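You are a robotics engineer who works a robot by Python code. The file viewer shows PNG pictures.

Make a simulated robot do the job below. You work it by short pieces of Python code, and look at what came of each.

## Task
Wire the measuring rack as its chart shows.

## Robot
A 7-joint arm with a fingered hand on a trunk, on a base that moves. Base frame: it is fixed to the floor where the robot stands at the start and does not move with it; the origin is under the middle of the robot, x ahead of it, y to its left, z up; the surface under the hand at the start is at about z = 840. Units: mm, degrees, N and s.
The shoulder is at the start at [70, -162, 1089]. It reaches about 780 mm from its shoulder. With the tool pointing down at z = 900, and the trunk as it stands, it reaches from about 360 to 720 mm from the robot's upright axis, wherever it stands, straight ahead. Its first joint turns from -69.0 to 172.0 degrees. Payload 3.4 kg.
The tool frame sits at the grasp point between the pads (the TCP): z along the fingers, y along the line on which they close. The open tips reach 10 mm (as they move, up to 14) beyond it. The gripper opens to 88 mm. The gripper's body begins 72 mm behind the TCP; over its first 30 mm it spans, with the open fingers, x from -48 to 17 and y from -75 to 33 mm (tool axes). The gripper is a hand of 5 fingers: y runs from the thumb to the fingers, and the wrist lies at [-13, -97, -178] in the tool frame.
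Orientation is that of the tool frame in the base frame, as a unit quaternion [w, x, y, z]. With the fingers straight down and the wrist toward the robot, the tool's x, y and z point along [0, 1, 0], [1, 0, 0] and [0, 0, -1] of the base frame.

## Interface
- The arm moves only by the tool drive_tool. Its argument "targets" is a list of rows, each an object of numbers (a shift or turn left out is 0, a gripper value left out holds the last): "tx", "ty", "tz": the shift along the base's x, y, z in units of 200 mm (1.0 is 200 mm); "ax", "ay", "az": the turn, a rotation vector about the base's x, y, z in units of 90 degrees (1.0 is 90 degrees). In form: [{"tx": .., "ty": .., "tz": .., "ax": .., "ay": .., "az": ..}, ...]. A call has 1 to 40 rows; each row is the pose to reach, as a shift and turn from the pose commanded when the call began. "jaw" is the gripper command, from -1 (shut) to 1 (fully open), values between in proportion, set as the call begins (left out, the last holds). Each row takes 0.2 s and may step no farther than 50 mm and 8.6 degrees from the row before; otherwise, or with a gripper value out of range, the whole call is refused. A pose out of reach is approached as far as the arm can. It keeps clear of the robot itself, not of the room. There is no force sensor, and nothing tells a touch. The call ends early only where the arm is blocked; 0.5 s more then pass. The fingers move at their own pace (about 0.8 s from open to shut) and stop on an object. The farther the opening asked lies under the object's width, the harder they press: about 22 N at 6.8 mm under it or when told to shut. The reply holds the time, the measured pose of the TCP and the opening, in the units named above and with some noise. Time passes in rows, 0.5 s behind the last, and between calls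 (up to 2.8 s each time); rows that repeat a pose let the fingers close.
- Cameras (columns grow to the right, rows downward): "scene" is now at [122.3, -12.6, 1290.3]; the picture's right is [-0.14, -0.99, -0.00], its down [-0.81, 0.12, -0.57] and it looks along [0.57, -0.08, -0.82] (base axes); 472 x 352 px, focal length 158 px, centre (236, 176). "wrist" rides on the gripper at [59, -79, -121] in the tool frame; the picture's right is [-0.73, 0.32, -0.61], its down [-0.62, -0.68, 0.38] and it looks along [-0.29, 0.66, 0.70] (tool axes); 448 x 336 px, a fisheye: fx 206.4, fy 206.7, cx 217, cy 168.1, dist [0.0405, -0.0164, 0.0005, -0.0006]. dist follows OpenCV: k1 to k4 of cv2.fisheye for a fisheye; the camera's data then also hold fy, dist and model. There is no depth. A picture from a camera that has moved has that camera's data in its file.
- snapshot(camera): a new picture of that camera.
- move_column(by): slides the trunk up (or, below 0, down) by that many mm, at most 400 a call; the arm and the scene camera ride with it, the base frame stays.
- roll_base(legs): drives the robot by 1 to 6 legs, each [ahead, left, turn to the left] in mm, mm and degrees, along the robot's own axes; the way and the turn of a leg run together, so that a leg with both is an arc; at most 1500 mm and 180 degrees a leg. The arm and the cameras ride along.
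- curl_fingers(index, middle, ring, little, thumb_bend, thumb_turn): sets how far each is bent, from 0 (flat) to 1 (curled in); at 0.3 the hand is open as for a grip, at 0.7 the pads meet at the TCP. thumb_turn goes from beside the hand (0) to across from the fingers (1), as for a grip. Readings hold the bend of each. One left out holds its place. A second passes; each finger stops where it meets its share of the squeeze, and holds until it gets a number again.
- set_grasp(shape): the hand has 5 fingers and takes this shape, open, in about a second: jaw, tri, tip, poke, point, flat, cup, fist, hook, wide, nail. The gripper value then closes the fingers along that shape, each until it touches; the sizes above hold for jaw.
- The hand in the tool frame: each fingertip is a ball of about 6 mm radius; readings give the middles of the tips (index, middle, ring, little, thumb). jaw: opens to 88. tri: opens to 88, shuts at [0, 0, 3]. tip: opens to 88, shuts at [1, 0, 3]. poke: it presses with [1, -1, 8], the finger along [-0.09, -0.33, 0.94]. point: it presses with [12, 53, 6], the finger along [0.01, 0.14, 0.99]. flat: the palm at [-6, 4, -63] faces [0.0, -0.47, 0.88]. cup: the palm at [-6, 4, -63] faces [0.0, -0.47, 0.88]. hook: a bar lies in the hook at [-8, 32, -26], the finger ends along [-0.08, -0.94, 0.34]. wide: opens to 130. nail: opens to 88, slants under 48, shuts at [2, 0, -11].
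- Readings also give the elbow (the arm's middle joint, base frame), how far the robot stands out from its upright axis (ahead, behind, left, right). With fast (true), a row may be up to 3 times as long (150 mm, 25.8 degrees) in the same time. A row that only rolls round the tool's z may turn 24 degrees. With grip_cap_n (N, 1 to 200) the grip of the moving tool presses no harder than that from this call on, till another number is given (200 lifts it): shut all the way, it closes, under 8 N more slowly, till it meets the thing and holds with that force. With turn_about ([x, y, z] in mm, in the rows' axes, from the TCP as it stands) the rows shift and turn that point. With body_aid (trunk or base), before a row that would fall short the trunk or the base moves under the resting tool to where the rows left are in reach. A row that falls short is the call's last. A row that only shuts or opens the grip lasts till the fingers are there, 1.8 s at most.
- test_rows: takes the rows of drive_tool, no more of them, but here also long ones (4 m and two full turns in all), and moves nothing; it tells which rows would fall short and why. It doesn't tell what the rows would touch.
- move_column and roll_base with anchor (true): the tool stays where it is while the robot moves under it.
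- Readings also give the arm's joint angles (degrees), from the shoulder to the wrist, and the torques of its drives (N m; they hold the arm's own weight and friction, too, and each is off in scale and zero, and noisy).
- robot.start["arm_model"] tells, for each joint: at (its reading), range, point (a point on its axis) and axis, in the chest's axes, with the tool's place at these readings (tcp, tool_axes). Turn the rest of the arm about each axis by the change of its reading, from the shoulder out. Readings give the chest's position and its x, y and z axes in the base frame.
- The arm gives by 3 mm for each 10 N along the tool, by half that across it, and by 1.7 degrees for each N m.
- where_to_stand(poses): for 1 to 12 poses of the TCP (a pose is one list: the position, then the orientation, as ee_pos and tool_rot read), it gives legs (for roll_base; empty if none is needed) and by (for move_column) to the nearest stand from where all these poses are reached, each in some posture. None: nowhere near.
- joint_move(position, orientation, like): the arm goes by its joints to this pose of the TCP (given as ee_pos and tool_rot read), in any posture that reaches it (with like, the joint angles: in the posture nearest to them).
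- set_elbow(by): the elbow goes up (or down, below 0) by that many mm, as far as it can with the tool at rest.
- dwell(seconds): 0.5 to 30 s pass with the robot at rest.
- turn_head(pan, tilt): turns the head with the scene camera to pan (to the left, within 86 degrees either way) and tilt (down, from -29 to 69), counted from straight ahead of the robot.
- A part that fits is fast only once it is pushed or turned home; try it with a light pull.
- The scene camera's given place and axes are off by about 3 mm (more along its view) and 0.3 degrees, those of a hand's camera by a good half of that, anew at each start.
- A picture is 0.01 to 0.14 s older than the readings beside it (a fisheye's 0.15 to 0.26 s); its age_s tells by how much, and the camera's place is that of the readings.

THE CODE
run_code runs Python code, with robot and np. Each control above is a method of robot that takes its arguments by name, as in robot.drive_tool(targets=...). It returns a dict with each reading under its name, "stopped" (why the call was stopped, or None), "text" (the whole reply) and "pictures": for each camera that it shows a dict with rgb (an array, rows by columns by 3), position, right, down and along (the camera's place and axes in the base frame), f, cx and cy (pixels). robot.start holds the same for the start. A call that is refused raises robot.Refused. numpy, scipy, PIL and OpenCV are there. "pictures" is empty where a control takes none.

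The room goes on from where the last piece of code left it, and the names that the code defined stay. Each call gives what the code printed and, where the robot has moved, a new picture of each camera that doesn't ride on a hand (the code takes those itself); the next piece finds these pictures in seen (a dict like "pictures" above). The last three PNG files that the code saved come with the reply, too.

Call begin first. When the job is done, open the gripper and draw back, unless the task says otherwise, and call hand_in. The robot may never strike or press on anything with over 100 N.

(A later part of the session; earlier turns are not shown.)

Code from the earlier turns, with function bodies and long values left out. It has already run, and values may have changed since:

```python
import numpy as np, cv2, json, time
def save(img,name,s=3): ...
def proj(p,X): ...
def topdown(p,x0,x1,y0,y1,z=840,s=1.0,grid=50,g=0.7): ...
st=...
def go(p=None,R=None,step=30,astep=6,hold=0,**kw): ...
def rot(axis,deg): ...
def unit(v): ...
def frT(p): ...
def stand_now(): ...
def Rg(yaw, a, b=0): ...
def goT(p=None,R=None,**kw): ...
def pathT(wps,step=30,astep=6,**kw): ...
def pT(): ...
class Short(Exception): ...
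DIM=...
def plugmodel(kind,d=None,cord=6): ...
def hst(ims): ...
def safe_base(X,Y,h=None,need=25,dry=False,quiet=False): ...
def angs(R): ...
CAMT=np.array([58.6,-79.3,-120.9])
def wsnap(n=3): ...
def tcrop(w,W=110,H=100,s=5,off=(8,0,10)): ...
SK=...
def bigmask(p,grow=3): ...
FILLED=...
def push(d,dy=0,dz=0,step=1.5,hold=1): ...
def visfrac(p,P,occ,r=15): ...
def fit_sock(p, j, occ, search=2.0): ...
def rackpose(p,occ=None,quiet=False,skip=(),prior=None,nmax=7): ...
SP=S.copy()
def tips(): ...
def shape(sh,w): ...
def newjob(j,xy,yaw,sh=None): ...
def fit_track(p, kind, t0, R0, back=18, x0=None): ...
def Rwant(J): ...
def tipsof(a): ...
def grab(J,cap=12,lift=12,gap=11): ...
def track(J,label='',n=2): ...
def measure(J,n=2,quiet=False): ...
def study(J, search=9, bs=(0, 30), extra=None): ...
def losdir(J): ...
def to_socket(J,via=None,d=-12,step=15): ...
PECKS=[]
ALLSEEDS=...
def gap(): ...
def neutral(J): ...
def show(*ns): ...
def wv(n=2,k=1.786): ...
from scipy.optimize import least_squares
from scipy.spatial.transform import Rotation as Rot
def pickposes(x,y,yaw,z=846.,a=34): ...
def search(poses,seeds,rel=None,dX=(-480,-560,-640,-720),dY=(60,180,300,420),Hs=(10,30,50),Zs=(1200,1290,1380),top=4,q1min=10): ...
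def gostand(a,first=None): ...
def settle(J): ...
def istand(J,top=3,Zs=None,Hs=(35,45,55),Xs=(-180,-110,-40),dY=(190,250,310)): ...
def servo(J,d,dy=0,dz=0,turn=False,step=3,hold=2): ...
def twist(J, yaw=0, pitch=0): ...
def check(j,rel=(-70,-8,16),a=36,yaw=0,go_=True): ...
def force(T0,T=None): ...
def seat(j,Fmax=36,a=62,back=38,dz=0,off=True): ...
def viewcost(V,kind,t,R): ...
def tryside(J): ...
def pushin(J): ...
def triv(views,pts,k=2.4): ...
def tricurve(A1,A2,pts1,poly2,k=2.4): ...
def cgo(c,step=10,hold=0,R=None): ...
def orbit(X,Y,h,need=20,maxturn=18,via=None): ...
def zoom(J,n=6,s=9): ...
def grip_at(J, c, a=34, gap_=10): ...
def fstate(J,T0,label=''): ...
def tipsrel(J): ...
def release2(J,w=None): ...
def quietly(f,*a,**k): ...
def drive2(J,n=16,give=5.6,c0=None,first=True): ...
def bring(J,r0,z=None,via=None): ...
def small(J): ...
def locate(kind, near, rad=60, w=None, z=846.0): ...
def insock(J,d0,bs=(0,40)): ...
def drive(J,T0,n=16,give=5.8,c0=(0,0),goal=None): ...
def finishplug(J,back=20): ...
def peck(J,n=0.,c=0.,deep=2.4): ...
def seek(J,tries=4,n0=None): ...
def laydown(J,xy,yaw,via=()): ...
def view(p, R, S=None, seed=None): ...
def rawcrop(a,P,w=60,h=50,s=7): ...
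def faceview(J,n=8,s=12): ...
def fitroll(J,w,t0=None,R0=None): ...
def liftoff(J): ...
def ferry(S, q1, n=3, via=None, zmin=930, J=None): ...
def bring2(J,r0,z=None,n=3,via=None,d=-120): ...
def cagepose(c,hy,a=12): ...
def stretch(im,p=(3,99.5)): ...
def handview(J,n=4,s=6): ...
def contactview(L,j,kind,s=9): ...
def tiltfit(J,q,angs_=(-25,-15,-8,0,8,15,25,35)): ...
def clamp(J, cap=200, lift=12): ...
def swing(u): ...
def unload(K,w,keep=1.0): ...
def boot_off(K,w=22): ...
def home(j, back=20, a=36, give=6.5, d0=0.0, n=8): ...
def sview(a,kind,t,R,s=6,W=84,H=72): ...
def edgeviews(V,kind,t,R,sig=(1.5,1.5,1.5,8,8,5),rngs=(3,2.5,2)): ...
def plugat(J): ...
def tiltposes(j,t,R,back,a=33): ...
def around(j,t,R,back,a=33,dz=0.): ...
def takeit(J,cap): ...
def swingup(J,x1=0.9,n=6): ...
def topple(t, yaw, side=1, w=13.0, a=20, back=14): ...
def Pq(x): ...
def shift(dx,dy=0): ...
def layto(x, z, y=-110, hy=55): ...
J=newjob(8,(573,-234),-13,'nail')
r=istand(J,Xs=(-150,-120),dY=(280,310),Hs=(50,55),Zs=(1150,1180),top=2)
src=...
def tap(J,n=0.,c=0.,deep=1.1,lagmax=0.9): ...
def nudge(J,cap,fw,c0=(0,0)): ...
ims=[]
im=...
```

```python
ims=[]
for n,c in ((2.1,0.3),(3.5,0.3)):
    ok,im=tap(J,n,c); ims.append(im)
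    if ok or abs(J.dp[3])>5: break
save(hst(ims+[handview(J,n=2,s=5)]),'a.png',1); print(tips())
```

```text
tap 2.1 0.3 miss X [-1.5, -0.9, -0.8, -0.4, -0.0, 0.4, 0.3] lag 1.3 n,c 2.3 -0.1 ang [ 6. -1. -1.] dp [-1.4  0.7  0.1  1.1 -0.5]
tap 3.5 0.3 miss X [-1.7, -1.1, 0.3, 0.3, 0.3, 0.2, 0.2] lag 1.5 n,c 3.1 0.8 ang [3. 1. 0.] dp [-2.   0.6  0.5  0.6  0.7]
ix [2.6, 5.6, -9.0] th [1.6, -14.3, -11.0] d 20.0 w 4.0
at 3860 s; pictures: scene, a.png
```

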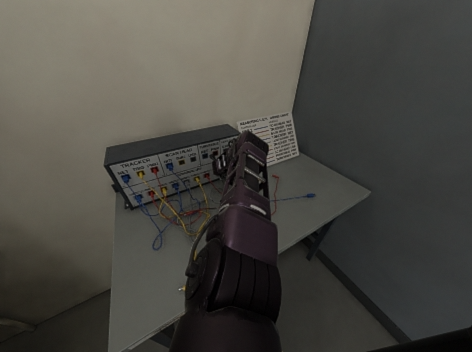

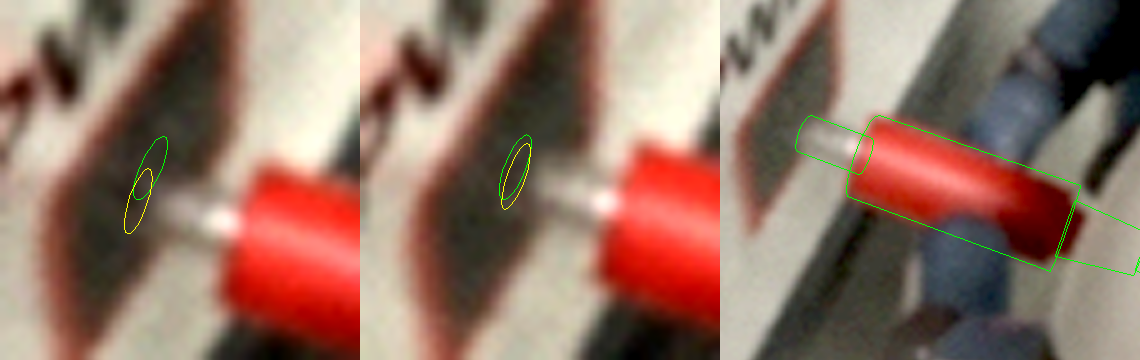

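```python
src='''
def gauge(J,jn,nguess=2.5,down=6,side=1,x=-23.):
    # rest the pin on the flat top of a neighbour: the contact tells how far along the line of sight the pin really is
    top=DIM[SK[jn]][2]/2+DIM[J.kind][4]/2; y0=(RK.T@(SP[jn]-SP[J.j]))[1]+side*3.5; v=losdir(J); tl=lambda:J.th+J.Rh@[DIM[J.kind][3],0,0]
    R=rot(RK[:,1],down+1e-9)@Rwant(J); at=lambda p:SP[J.j]+RK@np.array(p,float)-R@tl()-J.a['off']
    goT(pT()+RK@[-14,0,8],step=6,quiet=True,free=False); goT(at([x-6,y0/2,top+12]),R,step=8,astep=3,quiet=True,free=False)
    goT(at([x,y0-v[0]*nguess,top+3.5]),step=6,hold=2,quiet=True,free=False); measure(J,n=2,quiet=True)
    e=np.array([x,y0-v[0]*nguess,top+2])-J.rel; push(*e,step=2,hold=1); measure(J,n=3,quiet=True); rows=[]; ims=[]
    for k in range(16):
        los=unit(J.a['position']-(SP[J.j]+RK@J.rel)); los=RK.T@los; v=unit(los[1:]); u=np.array([v[1],-v[0]]); h=tipsrel(J)
        rows.append((J.rel[1:]@u,h[1:]@u,J.x2[2],J.rel[2],h[2],(top-J.rel[2])/los[2]*np.hypot(los[1],los[2]))); ims.append(tcrop(J.a,s=2)); r=np.array(rows)
        if k>=3 and r[-1,2]-np.median(r[:max(2,k-2),2])>1.6 and r[-2,2]-np.median(r[:max(2,k-2),2])>0.7: break
        if J.rel[2]<top-8: break
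        push(0,0,-0.8,step=1,hold=1); measure(J,n=3,quiet=True)
    for q in rows: print('c %.1f handc %.1f rot %.1f tipz %.1f handz %.1f n %.1f'%q)
    J.ng=rows[-1][-1]; return ims
'''
open('lib83.py','w').write(src); exec(src)
ims=gauge(J,9); print(J.dp.round(1),J.rel.round(1)); save(hst(ims[-6:]),'a.png',1); save(stretch(tcrop(wsnap(3),s=6)),'b.png',1)
```

```text
c -51.1 handc -51.7 rot 2.0 tipz 11.5 handz 13.4 n -2.6
c -50.0 handc -50.1 rot 1.9 tipz 10.6 handz 11.9 n -1.6
c -49.6 handc -49.7 rot 2.1 tipz 10.7 handz 12.0 n -1.7
c -49.4 handc -49.5 rot 2.2 tipz 10.3 handz 11.6 n -1.2
c -49.2 handc -49.1 rot 2.3 tipz 9.3 handz 10.4 n -0.0
c -49.0 handc -49.2 rot 3.2 tipz 8.7 handz 10.2 n 0.6
c -47.2 handc -47.2 rot 3.9 tipz 7.1 handz 8.6 n 2.6
[-0.2  0.7  0.5 -2.2  1.6] [-22.3 -50.9   7.1]
at 3869 s; pictures: scene, a.png, b.png
```

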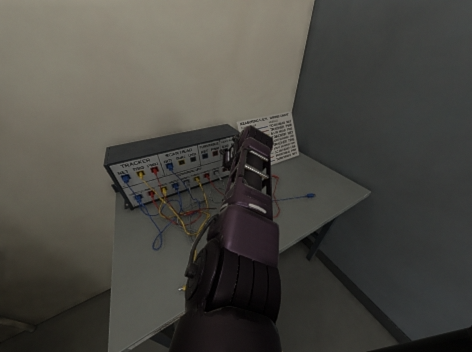

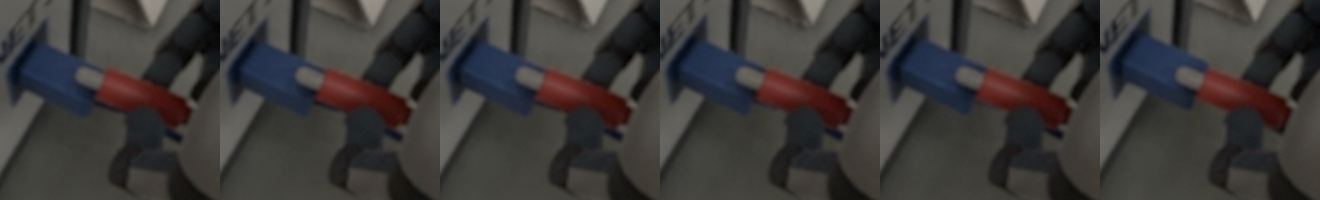

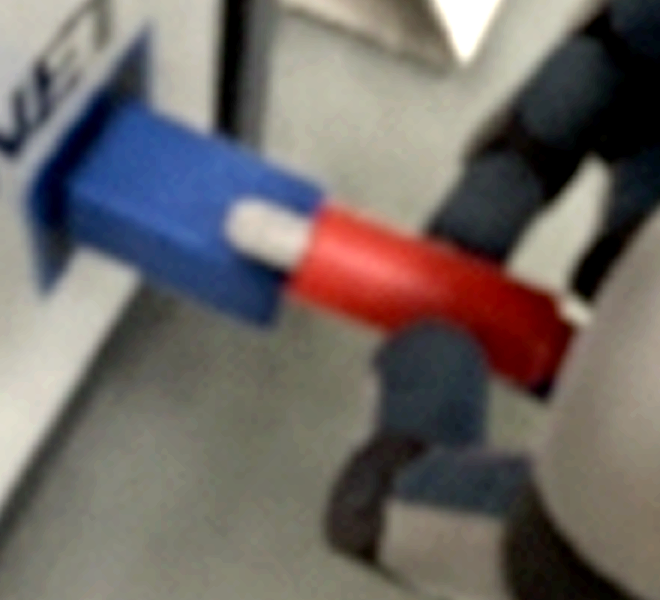

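```python
rows=[]
for dz in [0,0.7,0.7,0.7,0.7,0.7,0.7,-0.7,-0.7,-0.7,-0.7,-0.7,-0.7,-0.7]:
    if dz: push(0,0,dz,step=1,hold=2)
    measure(J,n=4,quiet=True); rows.append(((RK.T@(pT()-SP[8]))[2],J.x2[2],J.x2[1],J.rel[1],J.rel[2],J.a['off'][2],J.dp[4]))
for q in rows: print('cmd z %.1f rot %.1f shift %.1f tip y %.1f z %.1f off %.1f pitch %.1f'%q)
```

```text
cmd z -1.2 rot 3.9 shift -0.3 tip y -50.9 z 7.1 off -1.0 pitch 1.6
cmd z -0.5 rot 3.8 shift -0.4 tip y -51.1 z 7.3 off -1.5 pitch 1.6
cmd z 0.2 rot 3.9 shift -0.3 tip y -50.6 z 8.4 off -1.0 pitch 1.6
cmd z 0.9 rot 3.9 shift -0.3 tip y -50.8 z 9.8 off -0.3 pitch 1.3
cmd z 1.6 rot 2.8 shift -0.3 tip y -50.9 z 10.3 off -0.8 pitch 1.5
cmd z 2.3 rot 2.2 shift -0.3 tip y -51.2 z 11.5 off -0.3 pitch 1.2
cmd z 3.0 rot 2.5 shift -0.4 tip y -50.7 z 11.5 off -0.9 pitch 1.3
cmd z 2.3 rot 2.5 shift -0.4 tip y -50.7 z 11.6 off -0.2 pitch 1.3
cmd z 1.6 rot 2.8 shift -0.3 tip y -50.7 z 10.7 off -0.5 pitch 1.5
cmd z 0.9 rot 2.8 shift -0.3 tip y -50.5 z 9.9 off -0.6 pitch 1.5
cmd z 0.2 rot 2.8 shift -0.3 tip y -51.4 z 9.2 off -0.7 pitch 1.5
cmd z -0.5 rot 2.8 shift -0.3 tip y -50.9 z 8.3 off -0.8 pitch 1.5
cmd z -1.2 rot 2.8 shift -0.3 tip y -50.8 z 8.3 off -0.2 pitch 1.5
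cmd z -1.9 rot 2.8 shift -0.3 tip y -51.1 z 7.4 off -0.2 pitch 1.5
at 3878 s; pictures: scene
```

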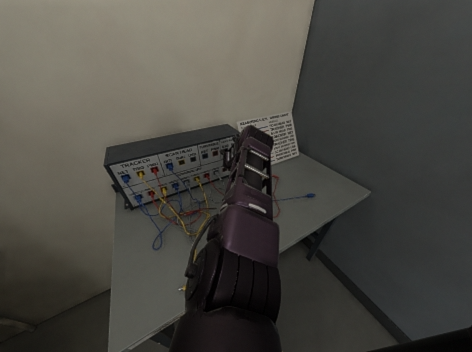

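```python
rows=[]; ims=[]
for k in range(9):
    push(0,0,-0.7,step=1,hold=2)
    measure(J,n=4,quiet=True); rows.append(((RK.T@(pT()-SP[8]))[2],J.x2[2],J.x2[1],J.rel[1],J.rel[2],J.a['off'][2],J.dp[4],J.dp[2])); ims.append(stretch(tcrop(J.a,s=3)))
    if J.x2[2]>4.6: break
for q in rows: print('cmd z %.1f rot %.1f shift %.1f tip y %.1f z %.1f off %.1f pitch %.1f dz %.1f'%q)
save(hst(ims[-4:]),'a.png',1.1); print(tips())
```

```text
cmd z -2.6 rot 2.8 shift -0.3 tip y -51.0 z 6.6 off -0.3 pitch 1.5 dz 0.9
cmd z -3.3 rot 2.8 shift -0.3 tip y -50.5 z 5.8 off -0.5 pitch 1.5 dz 0.9
cmd z -4.0 rot 4.9 shift -0.3 tip y -51.8 z 5.3 off -0.6 pitch 1.9 dz 1.0
ix [3.5, 5.1, -9.3] th [2.4, -14.3, -11.6] d 19.6 w 4.2
at 3880 s; pictures: scene, a.png
```

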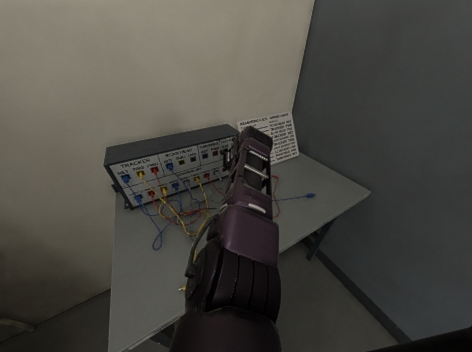

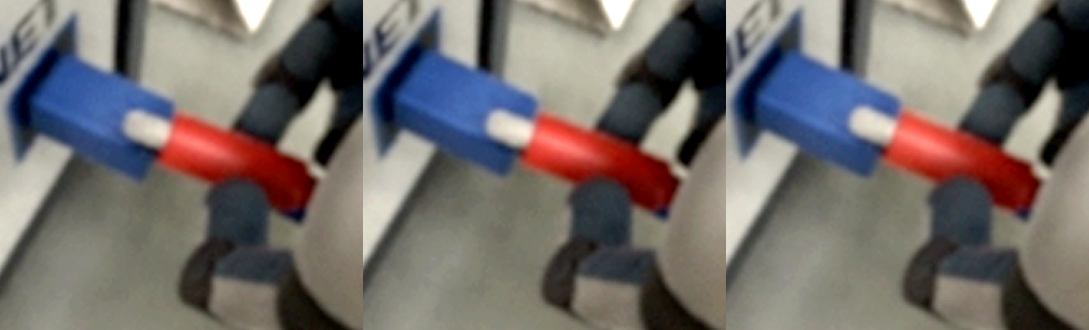

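```python
rows=[]; ims=[]
for k in range(2):
    push(0,0,-0.7,step=1,hold=2)
    measure(J,n=4,quiet=True); rows.append(((RK.T@(pT()-SP[8]))[2],J.x2[2],J.x2[1],J.rel[1],J.rel[2],J.a['off'][2],J.dp[4],J.dp[2])); ims.append(stretch(tcrop(J.a,s=4)))
for q in rows: print('cmd z %.1f rot %.1f shift %.1f tip y %.1f z %.1f off %.1f pitch %.1f dz %.1f'%q)
save(hst(ims[-4:]),'a.png',1.1); print(tips())
```

```text
cmd z -4.7 rot 4.9 shift -0.3 tip y -51.8 z 5.4 off 0.0 pitch 1.9 dz 1.0
cmd z -5.4 rot 5.2 shift -0.3 tip y -51.8 z 4.5 off -0.1 pitch 2.0 dz 1.0
ix [3.5, 5.1, -9.3] th [2.4, -14.3, -11.6] d 19.6 w 4.2
at 3882 s; pictures: scene, a.png
```

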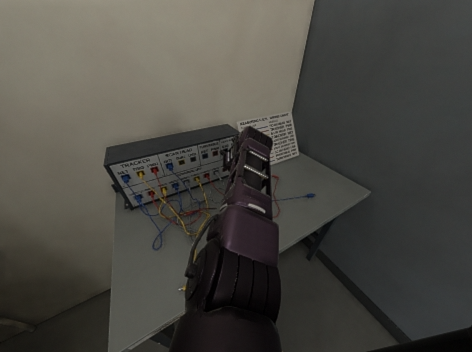

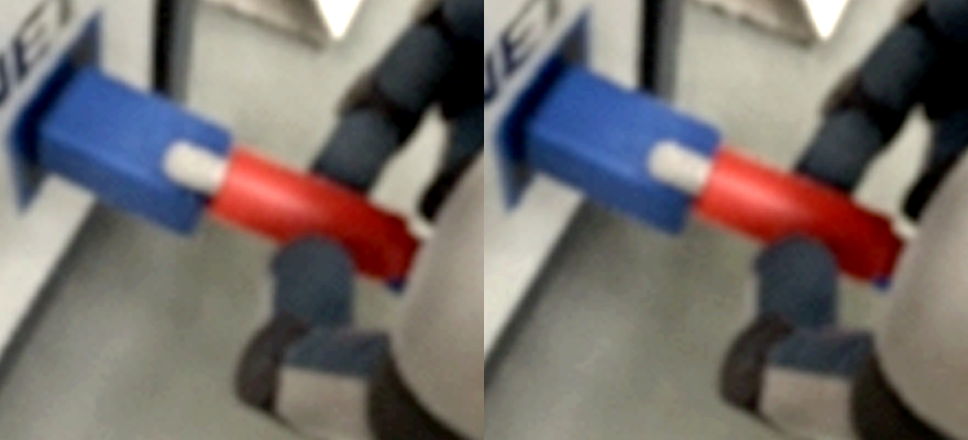

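```python
push(-4,0,12,step=4,hold=2); measure(J,n=3)
src='''
def gauge(J,jn,nguess=5,down=18,side=1,x=-24.,z0=2.,n=16):
    top=DIM[SK[jn]][2]/2+DIM[J.kind][4]/2; y0=(RK.T@(SP[jn]-SP[J.j]))[1]+side*2.5; v=losdir(J); tl=lambda:J.th+J.Rh@[DIM[J.kind][3],0,0]
    R=rot(RK[:,1],down+1e-9)@Rwant(J); at=lambda p:SP[J.j]+RK@np.array(p,float)-R@tl()-J.a['off']
    cam=at([x,y0,top])+R@CAMT; print('cam',cam.round())
    if cam[0]>SP[jn,0]-21 and cam[2]<1120: raise Short('camera near')
    goT(at([x-6,y0,top+12]),R,step=8,astep=3,quiet=True,free=False)
    goT(at([x,y0-v[0]*nguess,top+z0+1.5]),step=6,hold=2,quiet=True,free=False); measure(J,n=2,quiet=True)
    push(*(np.array([x,y0-v[0]*nguess,top+z0])-J.rel),step=2,hold=2); measure(J,n=3,quiet=True); rows=[]; ims=[]
    for k in range(n):
        los=RK.T@unit(J.a['position']-(SP[J.j]+RK@J.rel))
        rows.append(((RK.T@(pT()-SP[J.j]))[2],J.x2[2],J.rel[1],J.rel[2],(top-J.rel[2])/los[2])); ims.append(stretch(tcrop(J.a,s=3))); d=np.diff([r[1] for r in rows])
        if len(d)>=3 and (d[-3:]>0.3).all() and d[-3:].sum()>2.2: break
        if J.rel[2]<top-12: break
        push(0,0,-0.8,step=1,hold=2); measure(J,n=3,quiet=True)
    for q in rows: print('cmd %.1f rot %.1f tip y %.1f z %.1f n %.1f'%q)
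    J.ng=rows[-1][-1]; return ims
'''
open('lib84.py','w').write(src); exec(src)
ims=gauge(J,9,z0=0.,n=13); print(J.dp.round(1),J.rel.round(1),tipsrel(J).round(1),tips()); save(hst(ims[-4:]),'a.png',1.1)
```

```text
tip [-27.4 -51.6  16.4] ang [-2. -3.  3.] trk [ 0.1 -0.6  5.6] dp [ 0.   1.   0.7 -3.2  2.3] off [-2.4  0.6 -0.1] n 3
cam [ 614.   88. 1040.]
cmd 6.6 rot 6.5 tip y -51.8 z 9.6 n -0.4
cmd 5.8 rot 6.4 tip y -51.4 z 8.6 n 0.7
cmd 5.0 rot 6.4 tip y -52.3 z 7.6 n 1.9
cmd 4.2 rot 6.4 tip y -51.8 z 6.8 n 2.8
cmd 3.4 rot 6.4 tip y -51.7 z 6.7 n 3.0
cmd 2.6 rot 6.4 tip y -51.2 z 5.8 n 4.0
cmd 1.8 rot 6.2 tip y -52.0 z 4.8 n 5.1
cmd 1.0 rot 6.2 tip y -51.6 z 4.8 n 5.1
cmd 0.2 rot 6.2 tip y -51.4 z 2.8 n 7.5
cmd -0.6 rot 6.2 tip y -52.0 z 2.5 n 7.8
cmd -1.4 rot 7.9 tip y -51.7 z 2.5 n 7.9
cmd -2.2 rot 10.0 tip y -53.1 z 1.0 n 9.6
cmd -3.0 rot 14.9 tip y -54.3 z 1.3 n 9.3
[ 0.   0.5  0.2 -8.2  6. ] [-23.5 -54.3   1.3] [-49.3 -51.6   7.4] ix [2.5, 6.6, -8.7] th [2.4, -14.3, -11.6] d 21.1 w 4.1
at 3895 s; pictures: scene, a.png
```

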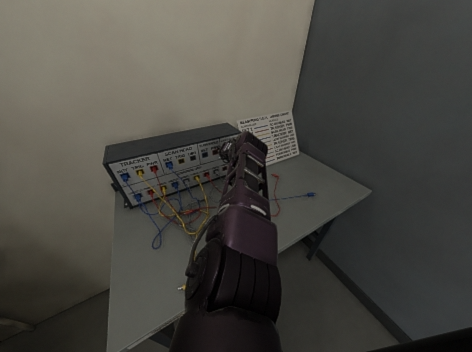

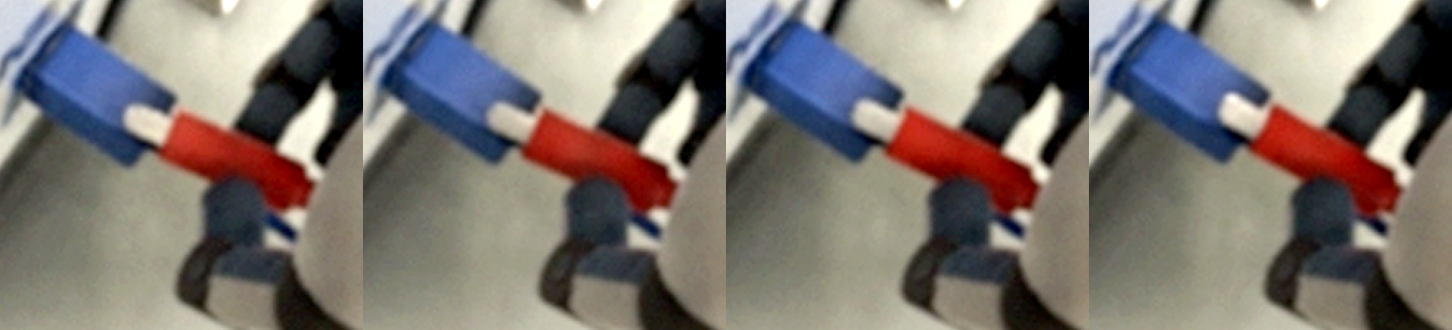

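```python
src='''
def rebase(J,n):
    tip=DIM[J.kind][3]; T=J.th+J.Rh@[tip,0,0]; T=T+n*unit(CAMT-T); P=J.th+J.Rh@[-J.back,0,0]; ax=unit(T-P); c=np.cross(J.Rh[:,0],ax)
    R=Rot.from_rotvec(unit(c)*np.arcsin(min(1,np.linalg.norm(c)))).as_matrix()@J.Rh; w=J.w
    t,R=fit_track(w,J.kind,P+ax*J.back,R,J.back); J.th0,J.Rh0=t,R; J.th,J.Rh=t,R; J.w0=w; cc=R.T@(tipsof(w).mean(0)-t); J.back=-cc[0]; J.c0=cc; J.x2=None
    print('rebased: pinch in plug',cc.round(1),'in-hand a %.1f yaw %.1f'%(np.degrees(np.arcsin(R[2,0])),np.degrees(np.arctan2(-R[1,0],R[0,0]))))
def bayes(J,t1,R1,w):
    b=np.array([-J.back,0,0.]); P0=J.th0+J.Rh0@b; P1=t1+R1@b; T=tipsof(w); T0=tipsof(J.w0)
    yt=(J.Rh0.T@(T.mean(0)-P0))[1]-(J.c0[1] if getattr(J,'based',0) else 0.3*J.c0[1]-0.2)
    lx=lambda T:np.degrees((J.Rh0.T@(T[0]-T[1]))[0]/(DIM[J.kind][1]+10)); yw=0.8*(lx(T)-lx(T0))
    def pose(n):
        P=P1+n[0]*unit(CAMT-P1); S=t1+n[1]*unit(CAMT-t1); return P,S,unit(S-P)
    def f(n):
        P,S,ax=pose(n); d=J.Rh0.T@(P-P0); e=np.degrees(J.Rh0.T@ax)
        return np.array([(d[1]-yt)/0.55,d[2]/1.2,(e[1]-yw)/3.2,(e[2]-(0 if getattr(J,'based',0) else 1.))/4])
    n=least_squares(f,np.zeros(2)).x; P,S,ax=pose(n); c=np.cross(R1[:,0],ax); R=Rot.from_rotvec(c).as_matrix()@R1
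    J.dp=np.r_[J.Rh0.T@(P-P0),np.degrees(J.Rh0.T@ax)[1:]]; J.n=n
    return S,R
def Rtilt(J,a=31):
    # hand pitched to a, the plug's yaw squared
    R=RK@Rg(0,a); d=RK.T@R@J.Rh[:,0]; return rot(RK[:,2],-np.degrees(np.arctan2(d[1],d[0]))+1e-9)@R
'''
open('lib85.py','w').write(src); exec(src)
measure(J,n=4); los=RK.T@unit(J.a['position']-(SP[8]+RK@J.rel)); n=(9.0-J.rel[2])/los[2]; print(n,los.round(2))
rebase(J,n); J.based=1; measure(J,n=2)
push(-3,0,6,step=3,hold=1); measure(J,n=2)
R=Rtilt(J,32); tl=J.th+J.Rh@[9.6,0,0]; at=lambda p:SP[8]+RK@np.array(p,float)-R@tl-J.a['off']
pathT([(at([-30,-25,18]),R),(at([-20,0,6]),R),(at([-7,0,1]),R)],step=10,astep=4,hold=2,quiet=True); measure(J,n=3)
print(tipsrel(J).round(1),J.a['position'].round()); save(handview(J,n=2,s=6),'a.png',1.1)
```

```text
tip [-23.5 -54.2   1.3] ang [ -5. -14.   6.] trk [ 0.1 -0.3 15. ] dp [ 0.   0.5  0.2 -8.3  6. ] off [-2.5  1.1 -0.6] n 3
9.000876383428086 [-0.01  0.52  0.85]
rebased: pinch in plug [-18.   -0.   -0.7] in-hand a 11.8 yaw 1.4
  tip [-21.7 -49.5   9. ] ang [4. 2. 7.] trk [ 0.1 -0.1 -0. ] dp [ 0.1  0.  -0.1  0.  -0. ] off [-2.4  1.1 -0.6] n 3
  tip [-25.6 -47.8  13.1] ang [ 9. -1.  6.] trk [-0.2  0.2 -6.7] dp [-0.1  0.2  0.4  4.3 -3.7] off [-2.4  0.4 -1.5] n 3
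  tip [-7.   0.2  1.3] ang [ 1. 15.  2.] trk [-0.3  0.5 -9.1] dp [-0.1  0.1  0.7  5.7 -5.3] off [-2.  -0.3 -1.3] n 2
[-33.2  -0.1  -6.9] [ 603.  142. 1017.]
at 3899 s; pictures: scene, a.png
```

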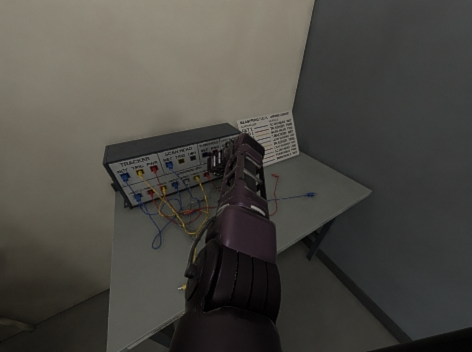

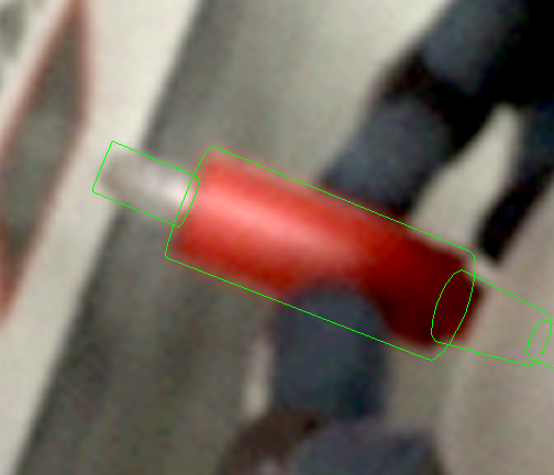

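```python
src=open('lib82.py').read().replace("def tap(J,n=0.,c=0.,deep=1.1,lagmax=0.9):","def tap(J,n=0.,c=0.,deep=1.1,lagmax=0.9,square=True):").replace("big=np.abs(J.ang[:2]).max()>3.5 and k<2","big=square and np.abs(J.ang[:2]).max()>3.5 and k<2")
open('lib86.py','w').write(src); exec(src)
ok,im=tap(J,-0.2,0.2,deep=0.7,square=False); print(tipsrel(J).round(1),plugat(J).round(1))
save(hst([im,handview(J,n=2,s=5)]),'a.png',1.1)
```

```text
Traceback (most recent call last):
  File "code530", line 3, in <module>
    ok,im=tap(J,-0.2,0.2,deep=0.7,square=False); print(tipsrel(J).round(1),plugat(J).round(1))
          ~~~^^^^^^^^^^^^^^^^^^^^^^^^^^^^^^^^^^
Short: camera too near the panel [ 609.  142. 1017.]
at 3899 s; pictures: none, as the robot has not moved
```

```python
R=Rtilt(J,35.5); tl=J.th+J.Rh@[9.6,0,0]; goT(SP[8]+RK@[-6,0,0.5]-R@tl-J.a['off'],R,step=4,astep=2,hold=2,quiet=True,free=False); measure(J,n=2)
ok,im=tap(J,-0.2,0.2,deep=0.7,square=False); print(tipsrel(J).round(1),plugat(J).round(1),J.a['position'].round())
save(hst([im,handview(J,n=2,s=5)]),'a.png',1.1)
```

```text
tip [-6.   0.   1.1] ang [-0. 19.  1.] trk [-0.1  0.4 -9.4] dp [ 0.1  0.1  0.7  5.9 -5.5] off [-1.6 -0.1 -1.1] n 1
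tap -0.2 0.2 miss X [-1.9, -1.0, -0.9, 0.2, -0.3, -0.3, 0.1] lag 1.3 n,c -0.1 -0.1 ang [-0. 20.  1.] dp [-0.9 -0.3  0.2  5.8 -3.6]
[-29.   -0.4  -9.5] [-29.9  -0.4  -8.9] [ 602.  143. 1014.]
at 3907 s; pictures: scene, a.png
```

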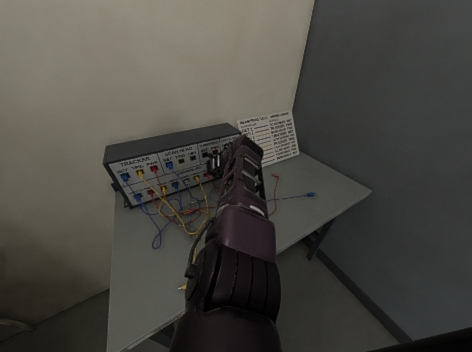

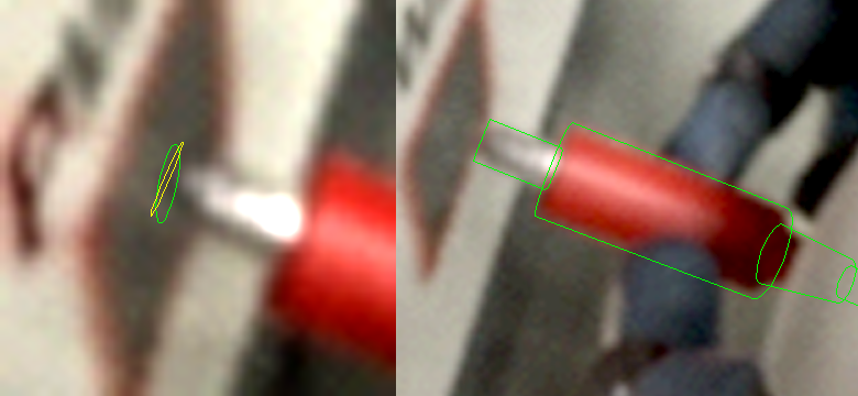

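```python
src='''
def levelup(J,pre=1.5,n=8,cap=5):
    # the pin stays where it touches; the pinch goes round it onto the socket's axis
    c0=tipsrel(J); T=np.array([J.rel[0],0,0]); L=np.linalg.norm(c0-T); d0=unit(c0-T); p0=pT(); ims=[]; J.p0=p0
    for u in np.arange(1,n+1)/n:
        d=unit(d0*(1-u)+np.array([-1.,0,0.02])*u); goT(p0+RK@(T+d*(L-pre*u*0.5)-c0),step=1.2,hold=1,quiet=True,free=False); measure(J,n=2,quiet=True)
        v=losdir(J); print('u %.2f X %.1f c %.1f'%(u,J.rel[0],J.rel[1:]@[v[1],-v[0]]),'tips',tipsrel(J).round(1),'trk',J.x2.round(1),'d %.1f'%gap()); ims.append(contactview(J.log[-1],J.j,J.kind,s=5))
        if abs(J.rel[1:]@[v[1],-v[0]])>1.8: print('pin slid'); break
    return ims
'''
open('lib87.py','w').write(src); exec(src)
for k in range(8):
    v=losdir(J); e=-J.rel[1:]+v*0.1
    if J.rel[0]>-1.0: break
    push(min(1.0,-J.rel[0]*0.45+0.1),*np.clip(e*0.6,-1,1),step=2,hold=1); measure(J,n=2,quiet=True)
print(J.rel.round(1)); push(1.0,step=1); measure(J,n=2); push(0.7,step=1); measure(J,n=2)
ims=levelup(J); save(hst(ims),'a.png',0.95); save(handview(J,n=2,s=5),'b.png',1)
```

```text
[-0.9 -0.3  0.3]
  tip [-0.5  0.2  1.3] ang [-2. 20.  2.] trk [ 0.2 -0.9 -6.8] dp [ 0.3  1.1  0.2  4.2 -4.1] off [-2.6 -0.3 -0.6] n 1
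  tip [0.2 0.2 1.3] ang [-2. 20.  2.] trk [-0.3 -0.9 -6.6] dp [-0.3  1.1  0.1  4.1 -4. ] off [-2.4 -0.3 -0.5] n 1
u 0.12 X 0.1 c -0.4 tips [-24.8   1.2  -8.4] trk [-0.4 -0.7 -7.9] d 20.4
u 0.25 X 0.2 c -0.5 tips [-24.9   0.9  -7.3] trk [-0.3 -0.7 -9.8] d 20.4
u 0.38 X 0.4 c -0.4 tips [-25.2   0.8  -6.8] trk [ -0.1  -0.7 -11.3] d 20.2
u 0.50 X 0.8 c -0.2 tips [-25.6   1.3  -4.5] trk [  0.6  -0.8 -14.1] d 20.2
u 0.62 X 0.5 c -0.6 tips [-25.4   1.1  -3.9] trk [  0.2  -0.7 -14. ] d 20.2
u 0.75 X 0.6 c -0.4 tips [-25.5   1.1  -2.7] trk [  0.3  -0.8 -15.9] d 20.2
u 0.88 X 1.0 c -0.3 tips [-25.3   1.2  -1.7] trk [  0.4  -1.  -17. ] d 20.2
u 1.00 X 1.1 c -0.6 tips [-25.3   0.8  -0.4] trk [  0.4  -1.1 -18.3] d 20.2
at 3914 s; pictures: scene, a.png, b.png
```

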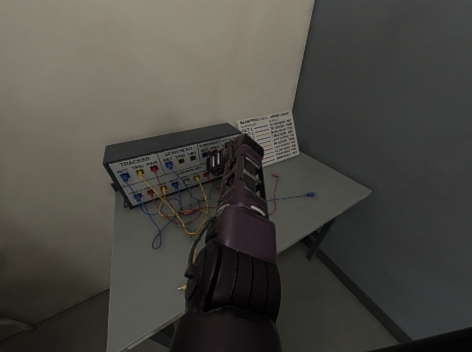

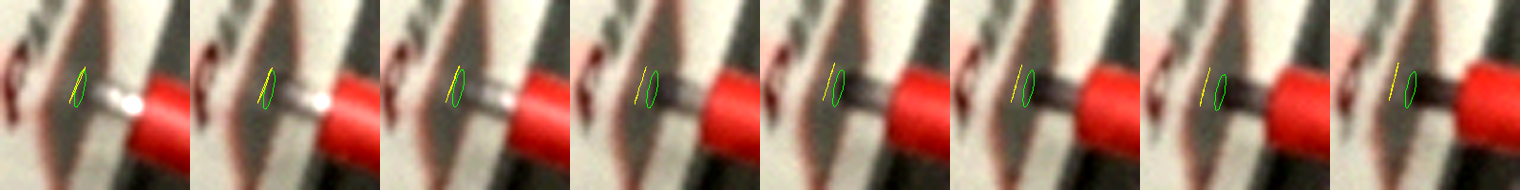

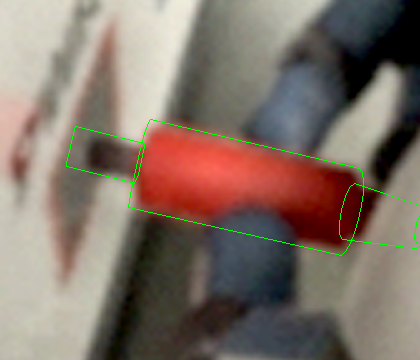

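```python
measure(J,n=3); v=losdir(J); rebase(J,-float(J.rel[1:]@v)); measure(J,n=2); J.off0=np.array([-1.8,-0.2,-1.0]); print(plugat(J).round(1)); ims=[]
for cap,fw in ((7,0.6),(10,0.8),(13,0.9),(16,0.9),(19,1.0)): ims.append(nudge(J,cap,fw))
print(J.a['position'].round()); save(hst(ims+[handview(J,n=1,s=4)]),'a.png',1.1)
```

```text
tip [1.  3.2 6.3] ang [ 6. 12. -4.] trk [  0.3  -1.  -18.4] dp [  0.5   1.4   0.4  11.1 -12.3] off [-1.6  0.2 -1.6] n 4
rebased: pinch in plug [-17.1   0.3  -1. ] in-hand a 35.2 yaw 8.1
  tip [ 1.4 -0.3  0.5] ang [-2. -0. -3.] trk [0. 0. 0.] dp [-0.  0.  0. -0.  0.] off [-1.5  0.2 -1.6] n 4
[-25.3   0.5   0.6]
7 depth 1.4 give 0.3 tips [-25.3   0.6  -0.1] plug [0.4 0.8] dp [-0.   0.  -0.1  0.4 -0.4] d 20.2
10 depth 2.2 give 0.2 tips [-24.8  -1.2  -0.4] plug [-1.2  0.2] dp [-0.2 -0.6 -0.9  3.1  0.9] d 19.1
13 depth 2.0 give 0.7 tips [-24.8  -0.5  -1.2] plug [-0.2 -0.9] dp [-0.8 -0.3 -1.4  0.3  1.6] d 18.9
16 depth 2.3 give 0.6 tips [-23.2  -0.4  -1.1] plug [ 0.  -0.8] dp [-1.6 -0.4 -1.7  0.9  3. ] d 19.3
19 depth 2.4 give 0.9 tips [-23.2   0.4  -0.6] plug [0.5 0.4] dp [-2.2  0.  -0.6  0.6  1.3] d 18.7
[ 609.  143. 1024.]
at 3918 s; pictures: scene, a.png
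```

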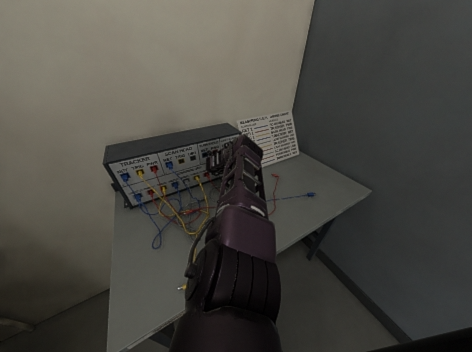

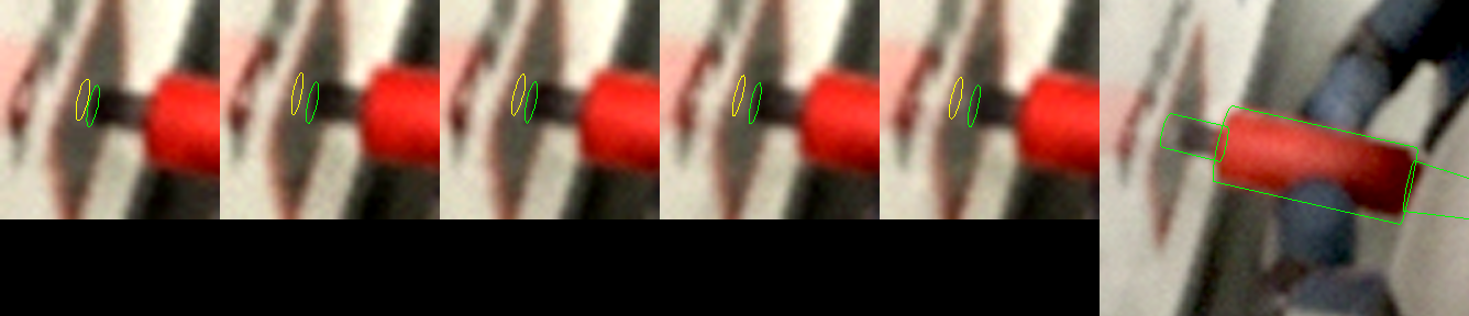

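```python
twist(J,yaw=6); measure(J,n=2,quiet=True); v=losdir(J); rebase(J,-float(J.rel[1:]@v)); measure(J,n=2); ims=[]
try:
    for k in range(10):
        g=J.off0[0]-J.a['off'][0]; ims.append(nudge(J,200,float(np.clip(6.0-g,0.3,1.5))))
        if J.rel[0]>9.3 and J.off0[0]-J.a['off'][0]>4.0: break
except Short as e: print(e)
save(hst(ims[-4:]+[handview(J,n=1,s=4)]),'a.png',1.2)
```

```text
tip [ 2.8 -0.   1.1] ang [ 3.  2. -2.] trk [-2.3 -0.3  1.7] dp [-2.2 -0.5 -1.4 -0.4  1.9] off [-1.9 -2.1 -0.4] n 4
  cam [ 602.  140. 1024.]
rebased: pinch in plug [-16.   -0.2  -0.1] in-hand a 35.1 yaw 7.2
  tip [ 2.9 -0.4  0.3] ang [ 3.  0. -2.] trk [0. 0. 0.] dp [-0.  0.  0. -0.  0.] off [-1.8 -2.3 -0.5] n 4
200 depth 3.1 give 0.7 tips [-22.2  -1.9   0.8] plug [-1.8  1. ] dp [-0.3 -0.   0.   0.6 -0.5] d 17.1
200 depth 4.0 give 1.3 tips [-21.4  -2.    1.2] plug [-1.7  0.3] dp [-0.2 -0.4 -0.3  0.  -0. ] d 18.0
200 depth 4.5 give 2.4 tips [-20.7  -0.9   1.3] plug [-0.8  0.7] dp [-0.4 -0.5 -0.  -0.2  0.2] d 18.0
200 depth 4.9 give 3.9 tips [-20.1  -0.9   1. ] plug [-0.8  0.5] dp [-0.5 -0.5  0.1 -0.6  0.6] d 18.0
200 depth 5.0 give 4.7 tips [-20.5  -0.6   0.5] plug [-0.5  0.1] dp [-0.9 -0.5  0.  -0.3  4.4] d 18.2
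200 depth 6.3 give 3.8 tips [-17.8   0.1  -0.7] plug [ 0.1 -0. ] dp [-1.5 -0.7  0.3 -1.   6.9] d 18.6
200 depth 7.8 give 4.0 tips [-16.5   0.1  -1.2] plug [ 0.1 -0.4] dp [-1.3 -0.8  0.5 -1.7  7.5] d 18.6
200 depth 12.0 give 3.8 tips [-14.7   0.1  -1.1] plug [ 0.2 -0.3] dp [ 1.1 -0.8  0.4 -0.9  6.7] d 18.6
200 depth 12.6 give 4.5 tips [-13.7  -0.5  -0.9] plug [-0.3 -0.6] dp [ 0.6 -1.1  0.2 -0.9  4.8] d 18.7
at 3927 s; pictures: scene, a.png
```

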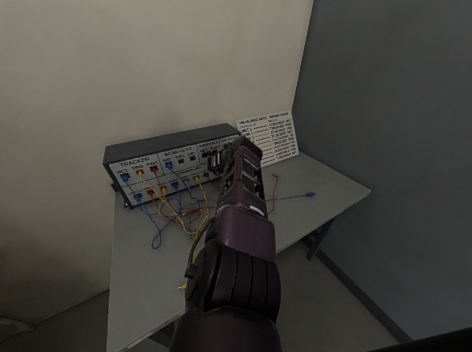

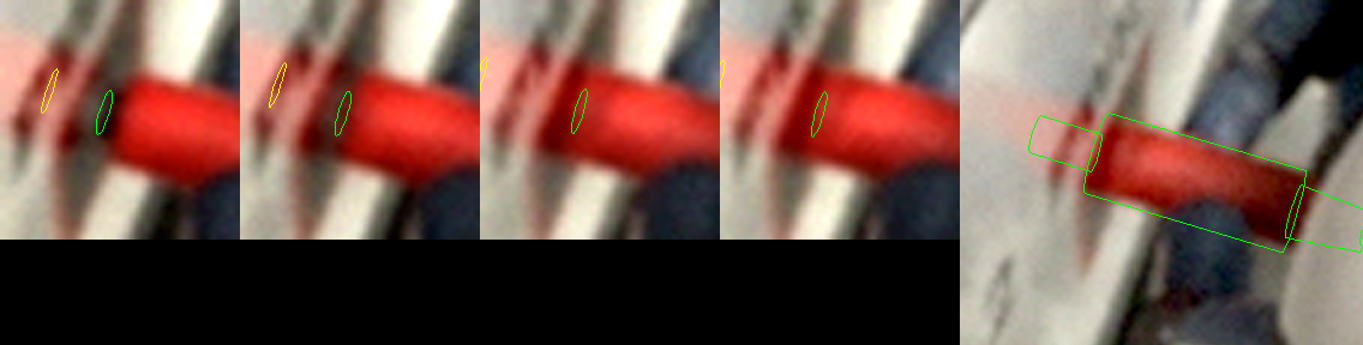

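```python
nudge(J,200,1.2); unload(J,23,1.5); FILLED[8]=0.; ims=[stretch(check(8,(-72,-10,34))),stretch(check(8,(-50,-5,40),a=34))]
save(hst(ims),'a.png',1.5)
```

```text
200 depth 12.5 give 4.6 tips [-13.1  -0.4  -0.8] plug [-0.2 -0.5] dp [-0.4 -1.3 -0.  -0.2  5.7] d 18.4
PWR 3 depth,across,turn [ 0.44  0.31 -2.13] n 3 off [-1.7  0.2 -1.4]
PWR 3 depth,across,turn [ 0.61  0.23 -2.29] n 3 off [-1.9 -0.  -1.9]
at 3934 s; pictures: scene, a.png
```

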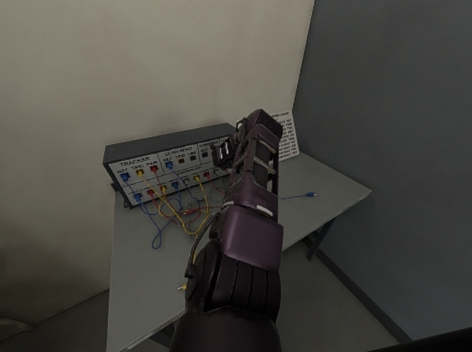

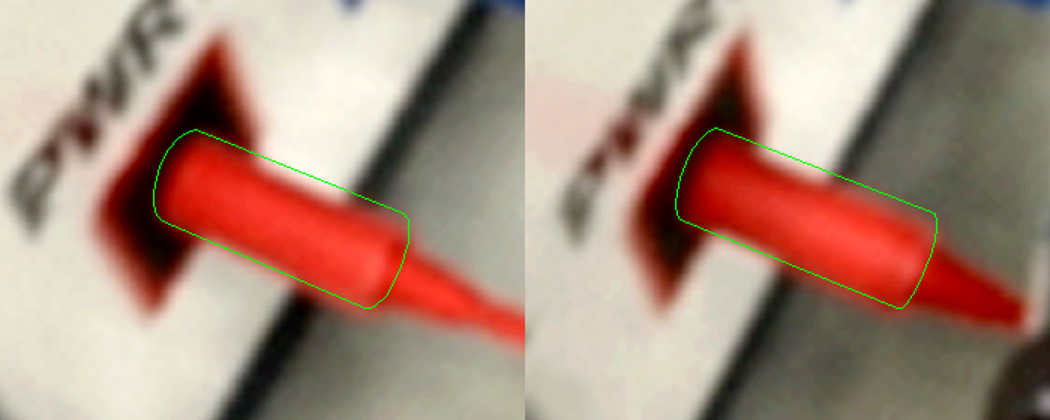

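```python
for f in ('sockobs','obres','rect','adjust','bigmask','cordmask'): show(f)
```

```text
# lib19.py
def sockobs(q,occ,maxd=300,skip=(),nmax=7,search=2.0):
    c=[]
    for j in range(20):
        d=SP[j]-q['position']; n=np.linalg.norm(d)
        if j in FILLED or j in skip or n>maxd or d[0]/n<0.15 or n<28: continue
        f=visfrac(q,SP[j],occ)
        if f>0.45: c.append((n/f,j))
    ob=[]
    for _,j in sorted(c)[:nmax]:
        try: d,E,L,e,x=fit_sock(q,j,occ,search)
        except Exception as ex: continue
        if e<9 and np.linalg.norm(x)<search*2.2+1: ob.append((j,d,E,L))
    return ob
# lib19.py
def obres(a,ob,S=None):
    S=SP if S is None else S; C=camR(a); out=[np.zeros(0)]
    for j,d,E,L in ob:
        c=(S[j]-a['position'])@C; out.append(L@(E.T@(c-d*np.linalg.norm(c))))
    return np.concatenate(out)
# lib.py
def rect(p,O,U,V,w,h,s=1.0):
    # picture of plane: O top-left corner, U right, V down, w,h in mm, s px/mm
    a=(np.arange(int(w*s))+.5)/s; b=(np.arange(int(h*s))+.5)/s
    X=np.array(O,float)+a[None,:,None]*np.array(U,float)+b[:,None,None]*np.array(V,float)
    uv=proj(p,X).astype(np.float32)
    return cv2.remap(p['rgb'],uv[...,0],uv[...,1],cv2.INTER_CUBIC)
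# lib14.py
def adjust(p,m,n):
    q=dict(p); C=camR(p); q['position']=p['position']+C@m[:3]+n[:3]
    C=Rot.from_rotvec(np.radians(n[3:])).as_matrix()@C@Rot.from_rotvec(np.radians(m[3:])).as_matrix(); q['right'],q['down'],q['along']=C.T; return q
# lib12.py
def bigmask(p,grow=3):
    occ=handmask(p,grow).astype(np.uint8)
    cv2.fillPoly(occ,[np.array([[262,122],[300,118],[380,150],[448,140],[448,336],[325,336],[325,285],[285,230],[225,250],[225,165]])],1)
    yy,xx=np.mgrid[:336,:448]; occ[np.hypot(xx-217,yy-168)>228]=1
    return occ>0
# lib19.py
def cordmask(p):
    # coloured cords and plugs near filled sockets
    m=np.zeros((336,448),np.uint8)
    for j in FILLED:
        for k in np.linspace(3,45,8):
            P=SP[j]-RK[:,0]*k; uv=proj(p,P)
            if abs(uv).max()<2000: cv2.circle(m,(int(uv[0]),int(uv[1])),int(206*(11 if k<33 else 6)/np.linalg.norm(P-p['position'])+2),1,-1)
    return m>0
at 3934 s; pictures: none, as the robot has not moved
```

```python
for f in ('fit_sock','visfrac','plugmask'): show(f)
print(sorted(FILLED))
```

```text
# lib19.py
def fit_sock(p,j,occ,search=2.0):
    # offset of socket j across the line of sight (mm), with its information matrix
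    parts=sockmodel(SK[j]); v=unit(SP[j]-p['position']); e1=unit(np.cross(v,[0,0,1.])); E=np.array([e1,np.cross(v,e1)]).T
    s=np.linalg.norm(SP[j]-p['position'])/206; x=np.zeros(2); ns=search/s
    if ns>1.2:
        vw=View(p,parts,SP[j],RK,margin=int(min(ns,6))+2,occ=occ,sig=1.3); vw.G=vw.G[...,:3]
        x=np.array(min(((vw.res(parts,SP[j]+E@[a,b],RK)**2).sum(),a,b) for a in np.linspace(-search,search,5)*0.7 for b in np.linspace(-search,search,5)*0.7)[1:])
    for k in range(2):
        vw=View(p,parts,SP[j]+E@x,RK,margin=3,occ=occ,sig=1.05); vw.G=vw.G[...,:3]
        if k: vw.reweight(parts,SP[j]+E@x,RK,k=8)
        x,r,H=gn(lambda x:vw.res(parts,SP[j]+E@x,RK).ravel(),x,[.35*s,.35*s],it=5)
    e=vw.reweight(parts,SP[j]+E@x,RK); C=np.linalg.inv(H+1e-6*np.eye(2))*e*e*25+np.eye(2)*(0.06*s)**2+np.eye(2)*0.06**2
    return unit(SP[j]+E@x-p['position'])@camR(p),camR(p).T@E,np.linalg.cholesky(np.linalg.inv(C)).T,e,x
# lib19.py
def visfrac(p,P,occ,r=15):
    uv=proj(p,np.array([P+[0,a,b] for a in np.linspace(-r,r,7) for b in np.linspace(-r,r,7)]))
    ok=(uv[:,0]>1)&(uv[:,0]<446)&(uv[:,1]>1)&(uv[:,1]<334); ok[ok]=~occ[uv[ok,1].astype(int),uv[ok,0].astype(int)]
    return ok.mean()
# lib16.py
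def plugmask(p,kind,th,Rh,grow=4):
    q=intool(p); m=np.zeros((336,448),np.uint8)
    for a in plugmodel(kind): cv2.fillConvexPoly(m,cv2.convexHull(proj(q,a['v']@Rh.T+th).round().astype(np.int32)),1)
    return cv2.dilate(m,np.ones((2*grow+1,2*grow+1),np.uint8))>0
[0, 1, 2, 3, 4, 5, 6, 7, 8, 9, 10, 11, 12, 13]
at 3934 s; pictures: none, as the robot has not moved
```

```python
src='''
def seatmask(p,grow=2):
    m=np.zeros((336,448),np.uint8)
    for j in FILLED:
        for k,a in enumerate(plugmodel(SK[j])):
            v=a['v'][a['v'][:,0]<0.5]
            if len(v)<3: continue
            uv=proj(p,v@RK.T+SP[j])
            if np.abs(uv).max()<3000: cv2.fillConvexPoly(m,cv2.convexHull(uv.round().astype(np.int32)),1)
    return cv2.dilate(m,np.ones((2*grow+1,2*grow+1),np.uint8))>0
'''
open('lib88.py','w').write(src); exec(src)
TV=[]
for Y,z,a,b,yw,dx in ((120,1000,36,0,0,-110),(60,960,36,0,0,-90),(150,1040,36,0,10,-80),(100,1060,34,0,0,-60)):
    goT(np.array([SP[8,0]+dx,Y,z]),RK@Rg(yw,a,b),step=20,astep=6,hold=3,quiet=True); A=rackpose(wsnap(4),quiet=True); TV.append(A); occ=bigmask(A)|seatmask(A); out=[]
    for j in sorted(FILLED):
        d=SP[j]-A['position']; n=np.linalg.norm(d)
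        if n<230 and visfrac(A,SP[j],occ)>0.3:
            d_,E,L,e,x=fit_sock(A,j,occ); out.append('%d:%s e%.0f f%.2f'%(j,x.round(1),e,visfrac(A,SP[j],occ)))
    print(len(A['ob']),A['off'].round(1),' '.join(out))
save(wv(1),'a.png',1)
```

```text
5 [-1.6 -0.7 -1. ] 
3 [-1.2  0.4 -0.9] 6:[ 0.4 -0.2] e3 f0.61 7:[ 0.2 -0.3] e2 f0.47
6 [-1.3 -1.6 -0.6] 
5 [-1.6 -0.1 -0.5]
at 3941 s; pictures: scene, a.png
```

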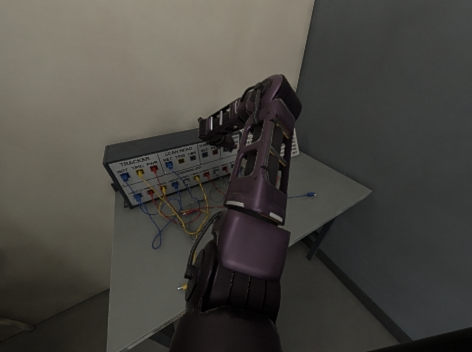

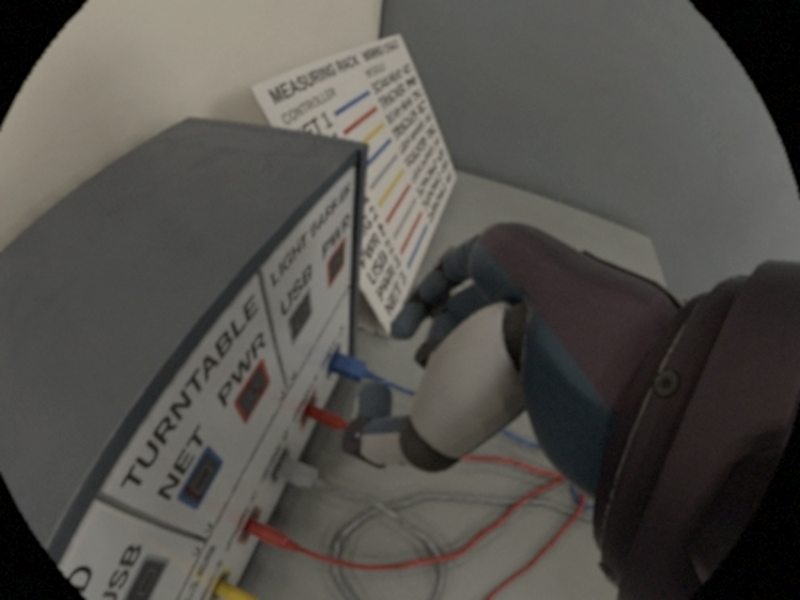

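```python
src='''
def cordmask(p): return seatmask(p,2)
def sockobs(q,occ,maxd=300,skip=(),nmax=7,search=2.0):
    c=[]
    for j in range(20):
        d=SP[j]-q['position']; n=np.linalg.norm(d)
        if j in skip or n>(240 if j in FILLED else maxd) or d[0]/n<0.13 or n<28: continue
        f=visfrac(q,SP[j],occ)
        if f>(0.38 if j in FILLED else 0.45): c.append((n/f,j))
    ob=[]
    for _,j in sorted(c)[:nmax]:
        try: d,E,L,e,x=fit_sock(q,j,occ,search)
        except Exception as ex: continue
        if j in FILLED: L=np.linalg.cholesky(np.linalg.inv(np.linalg.inv(L.T@L)+np.eye(2)*0.22**2)).T
        if e<9 and np.linalg.norm(x)<search*2.2+1: ob.append((j,d,E,L))
    return ob
'''
open('lib89.py','w').write(src); exec(src)
ims=[check(8,(-72,-10,34)),check(7,(-72,-10,34)),check(9,(-72,-10,34))]
goT(pT()+[-70,0,60],step=20,quiet=True)
view(np.array([300,-20,1120.]),Rg(0,40,0),S=(-330,250,50,1380))
im=wv(3); save(im,'a.png',1); A=topdown(st.w,170,660,-400,400,845,1.2,50); save(A,'b.png',1)
s=stand_now(); quietly(safe_base,s[0]-30,s[1]+300,s[2]); wv(3); save(topdown(st.w,170,660,-100,600,848,1.35,50),'c.png',1)
```

```text
PWR 3 depth,across,turn [ 0.25  0.24 -2.36] n 5 off [-1.4 -0.1 -1. ]
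USB 2 depth,across,turn [-0.85  0.97  0.33] n 7 off [-2.2 -0.6 -0.6]
NET 3 depth,across,turn [ 0.31  0.01 -1.48] n 4 off [-2.4  1.1 -0.5]
at 3960 s; pictures: scene, a.png, b.png, c.png
```

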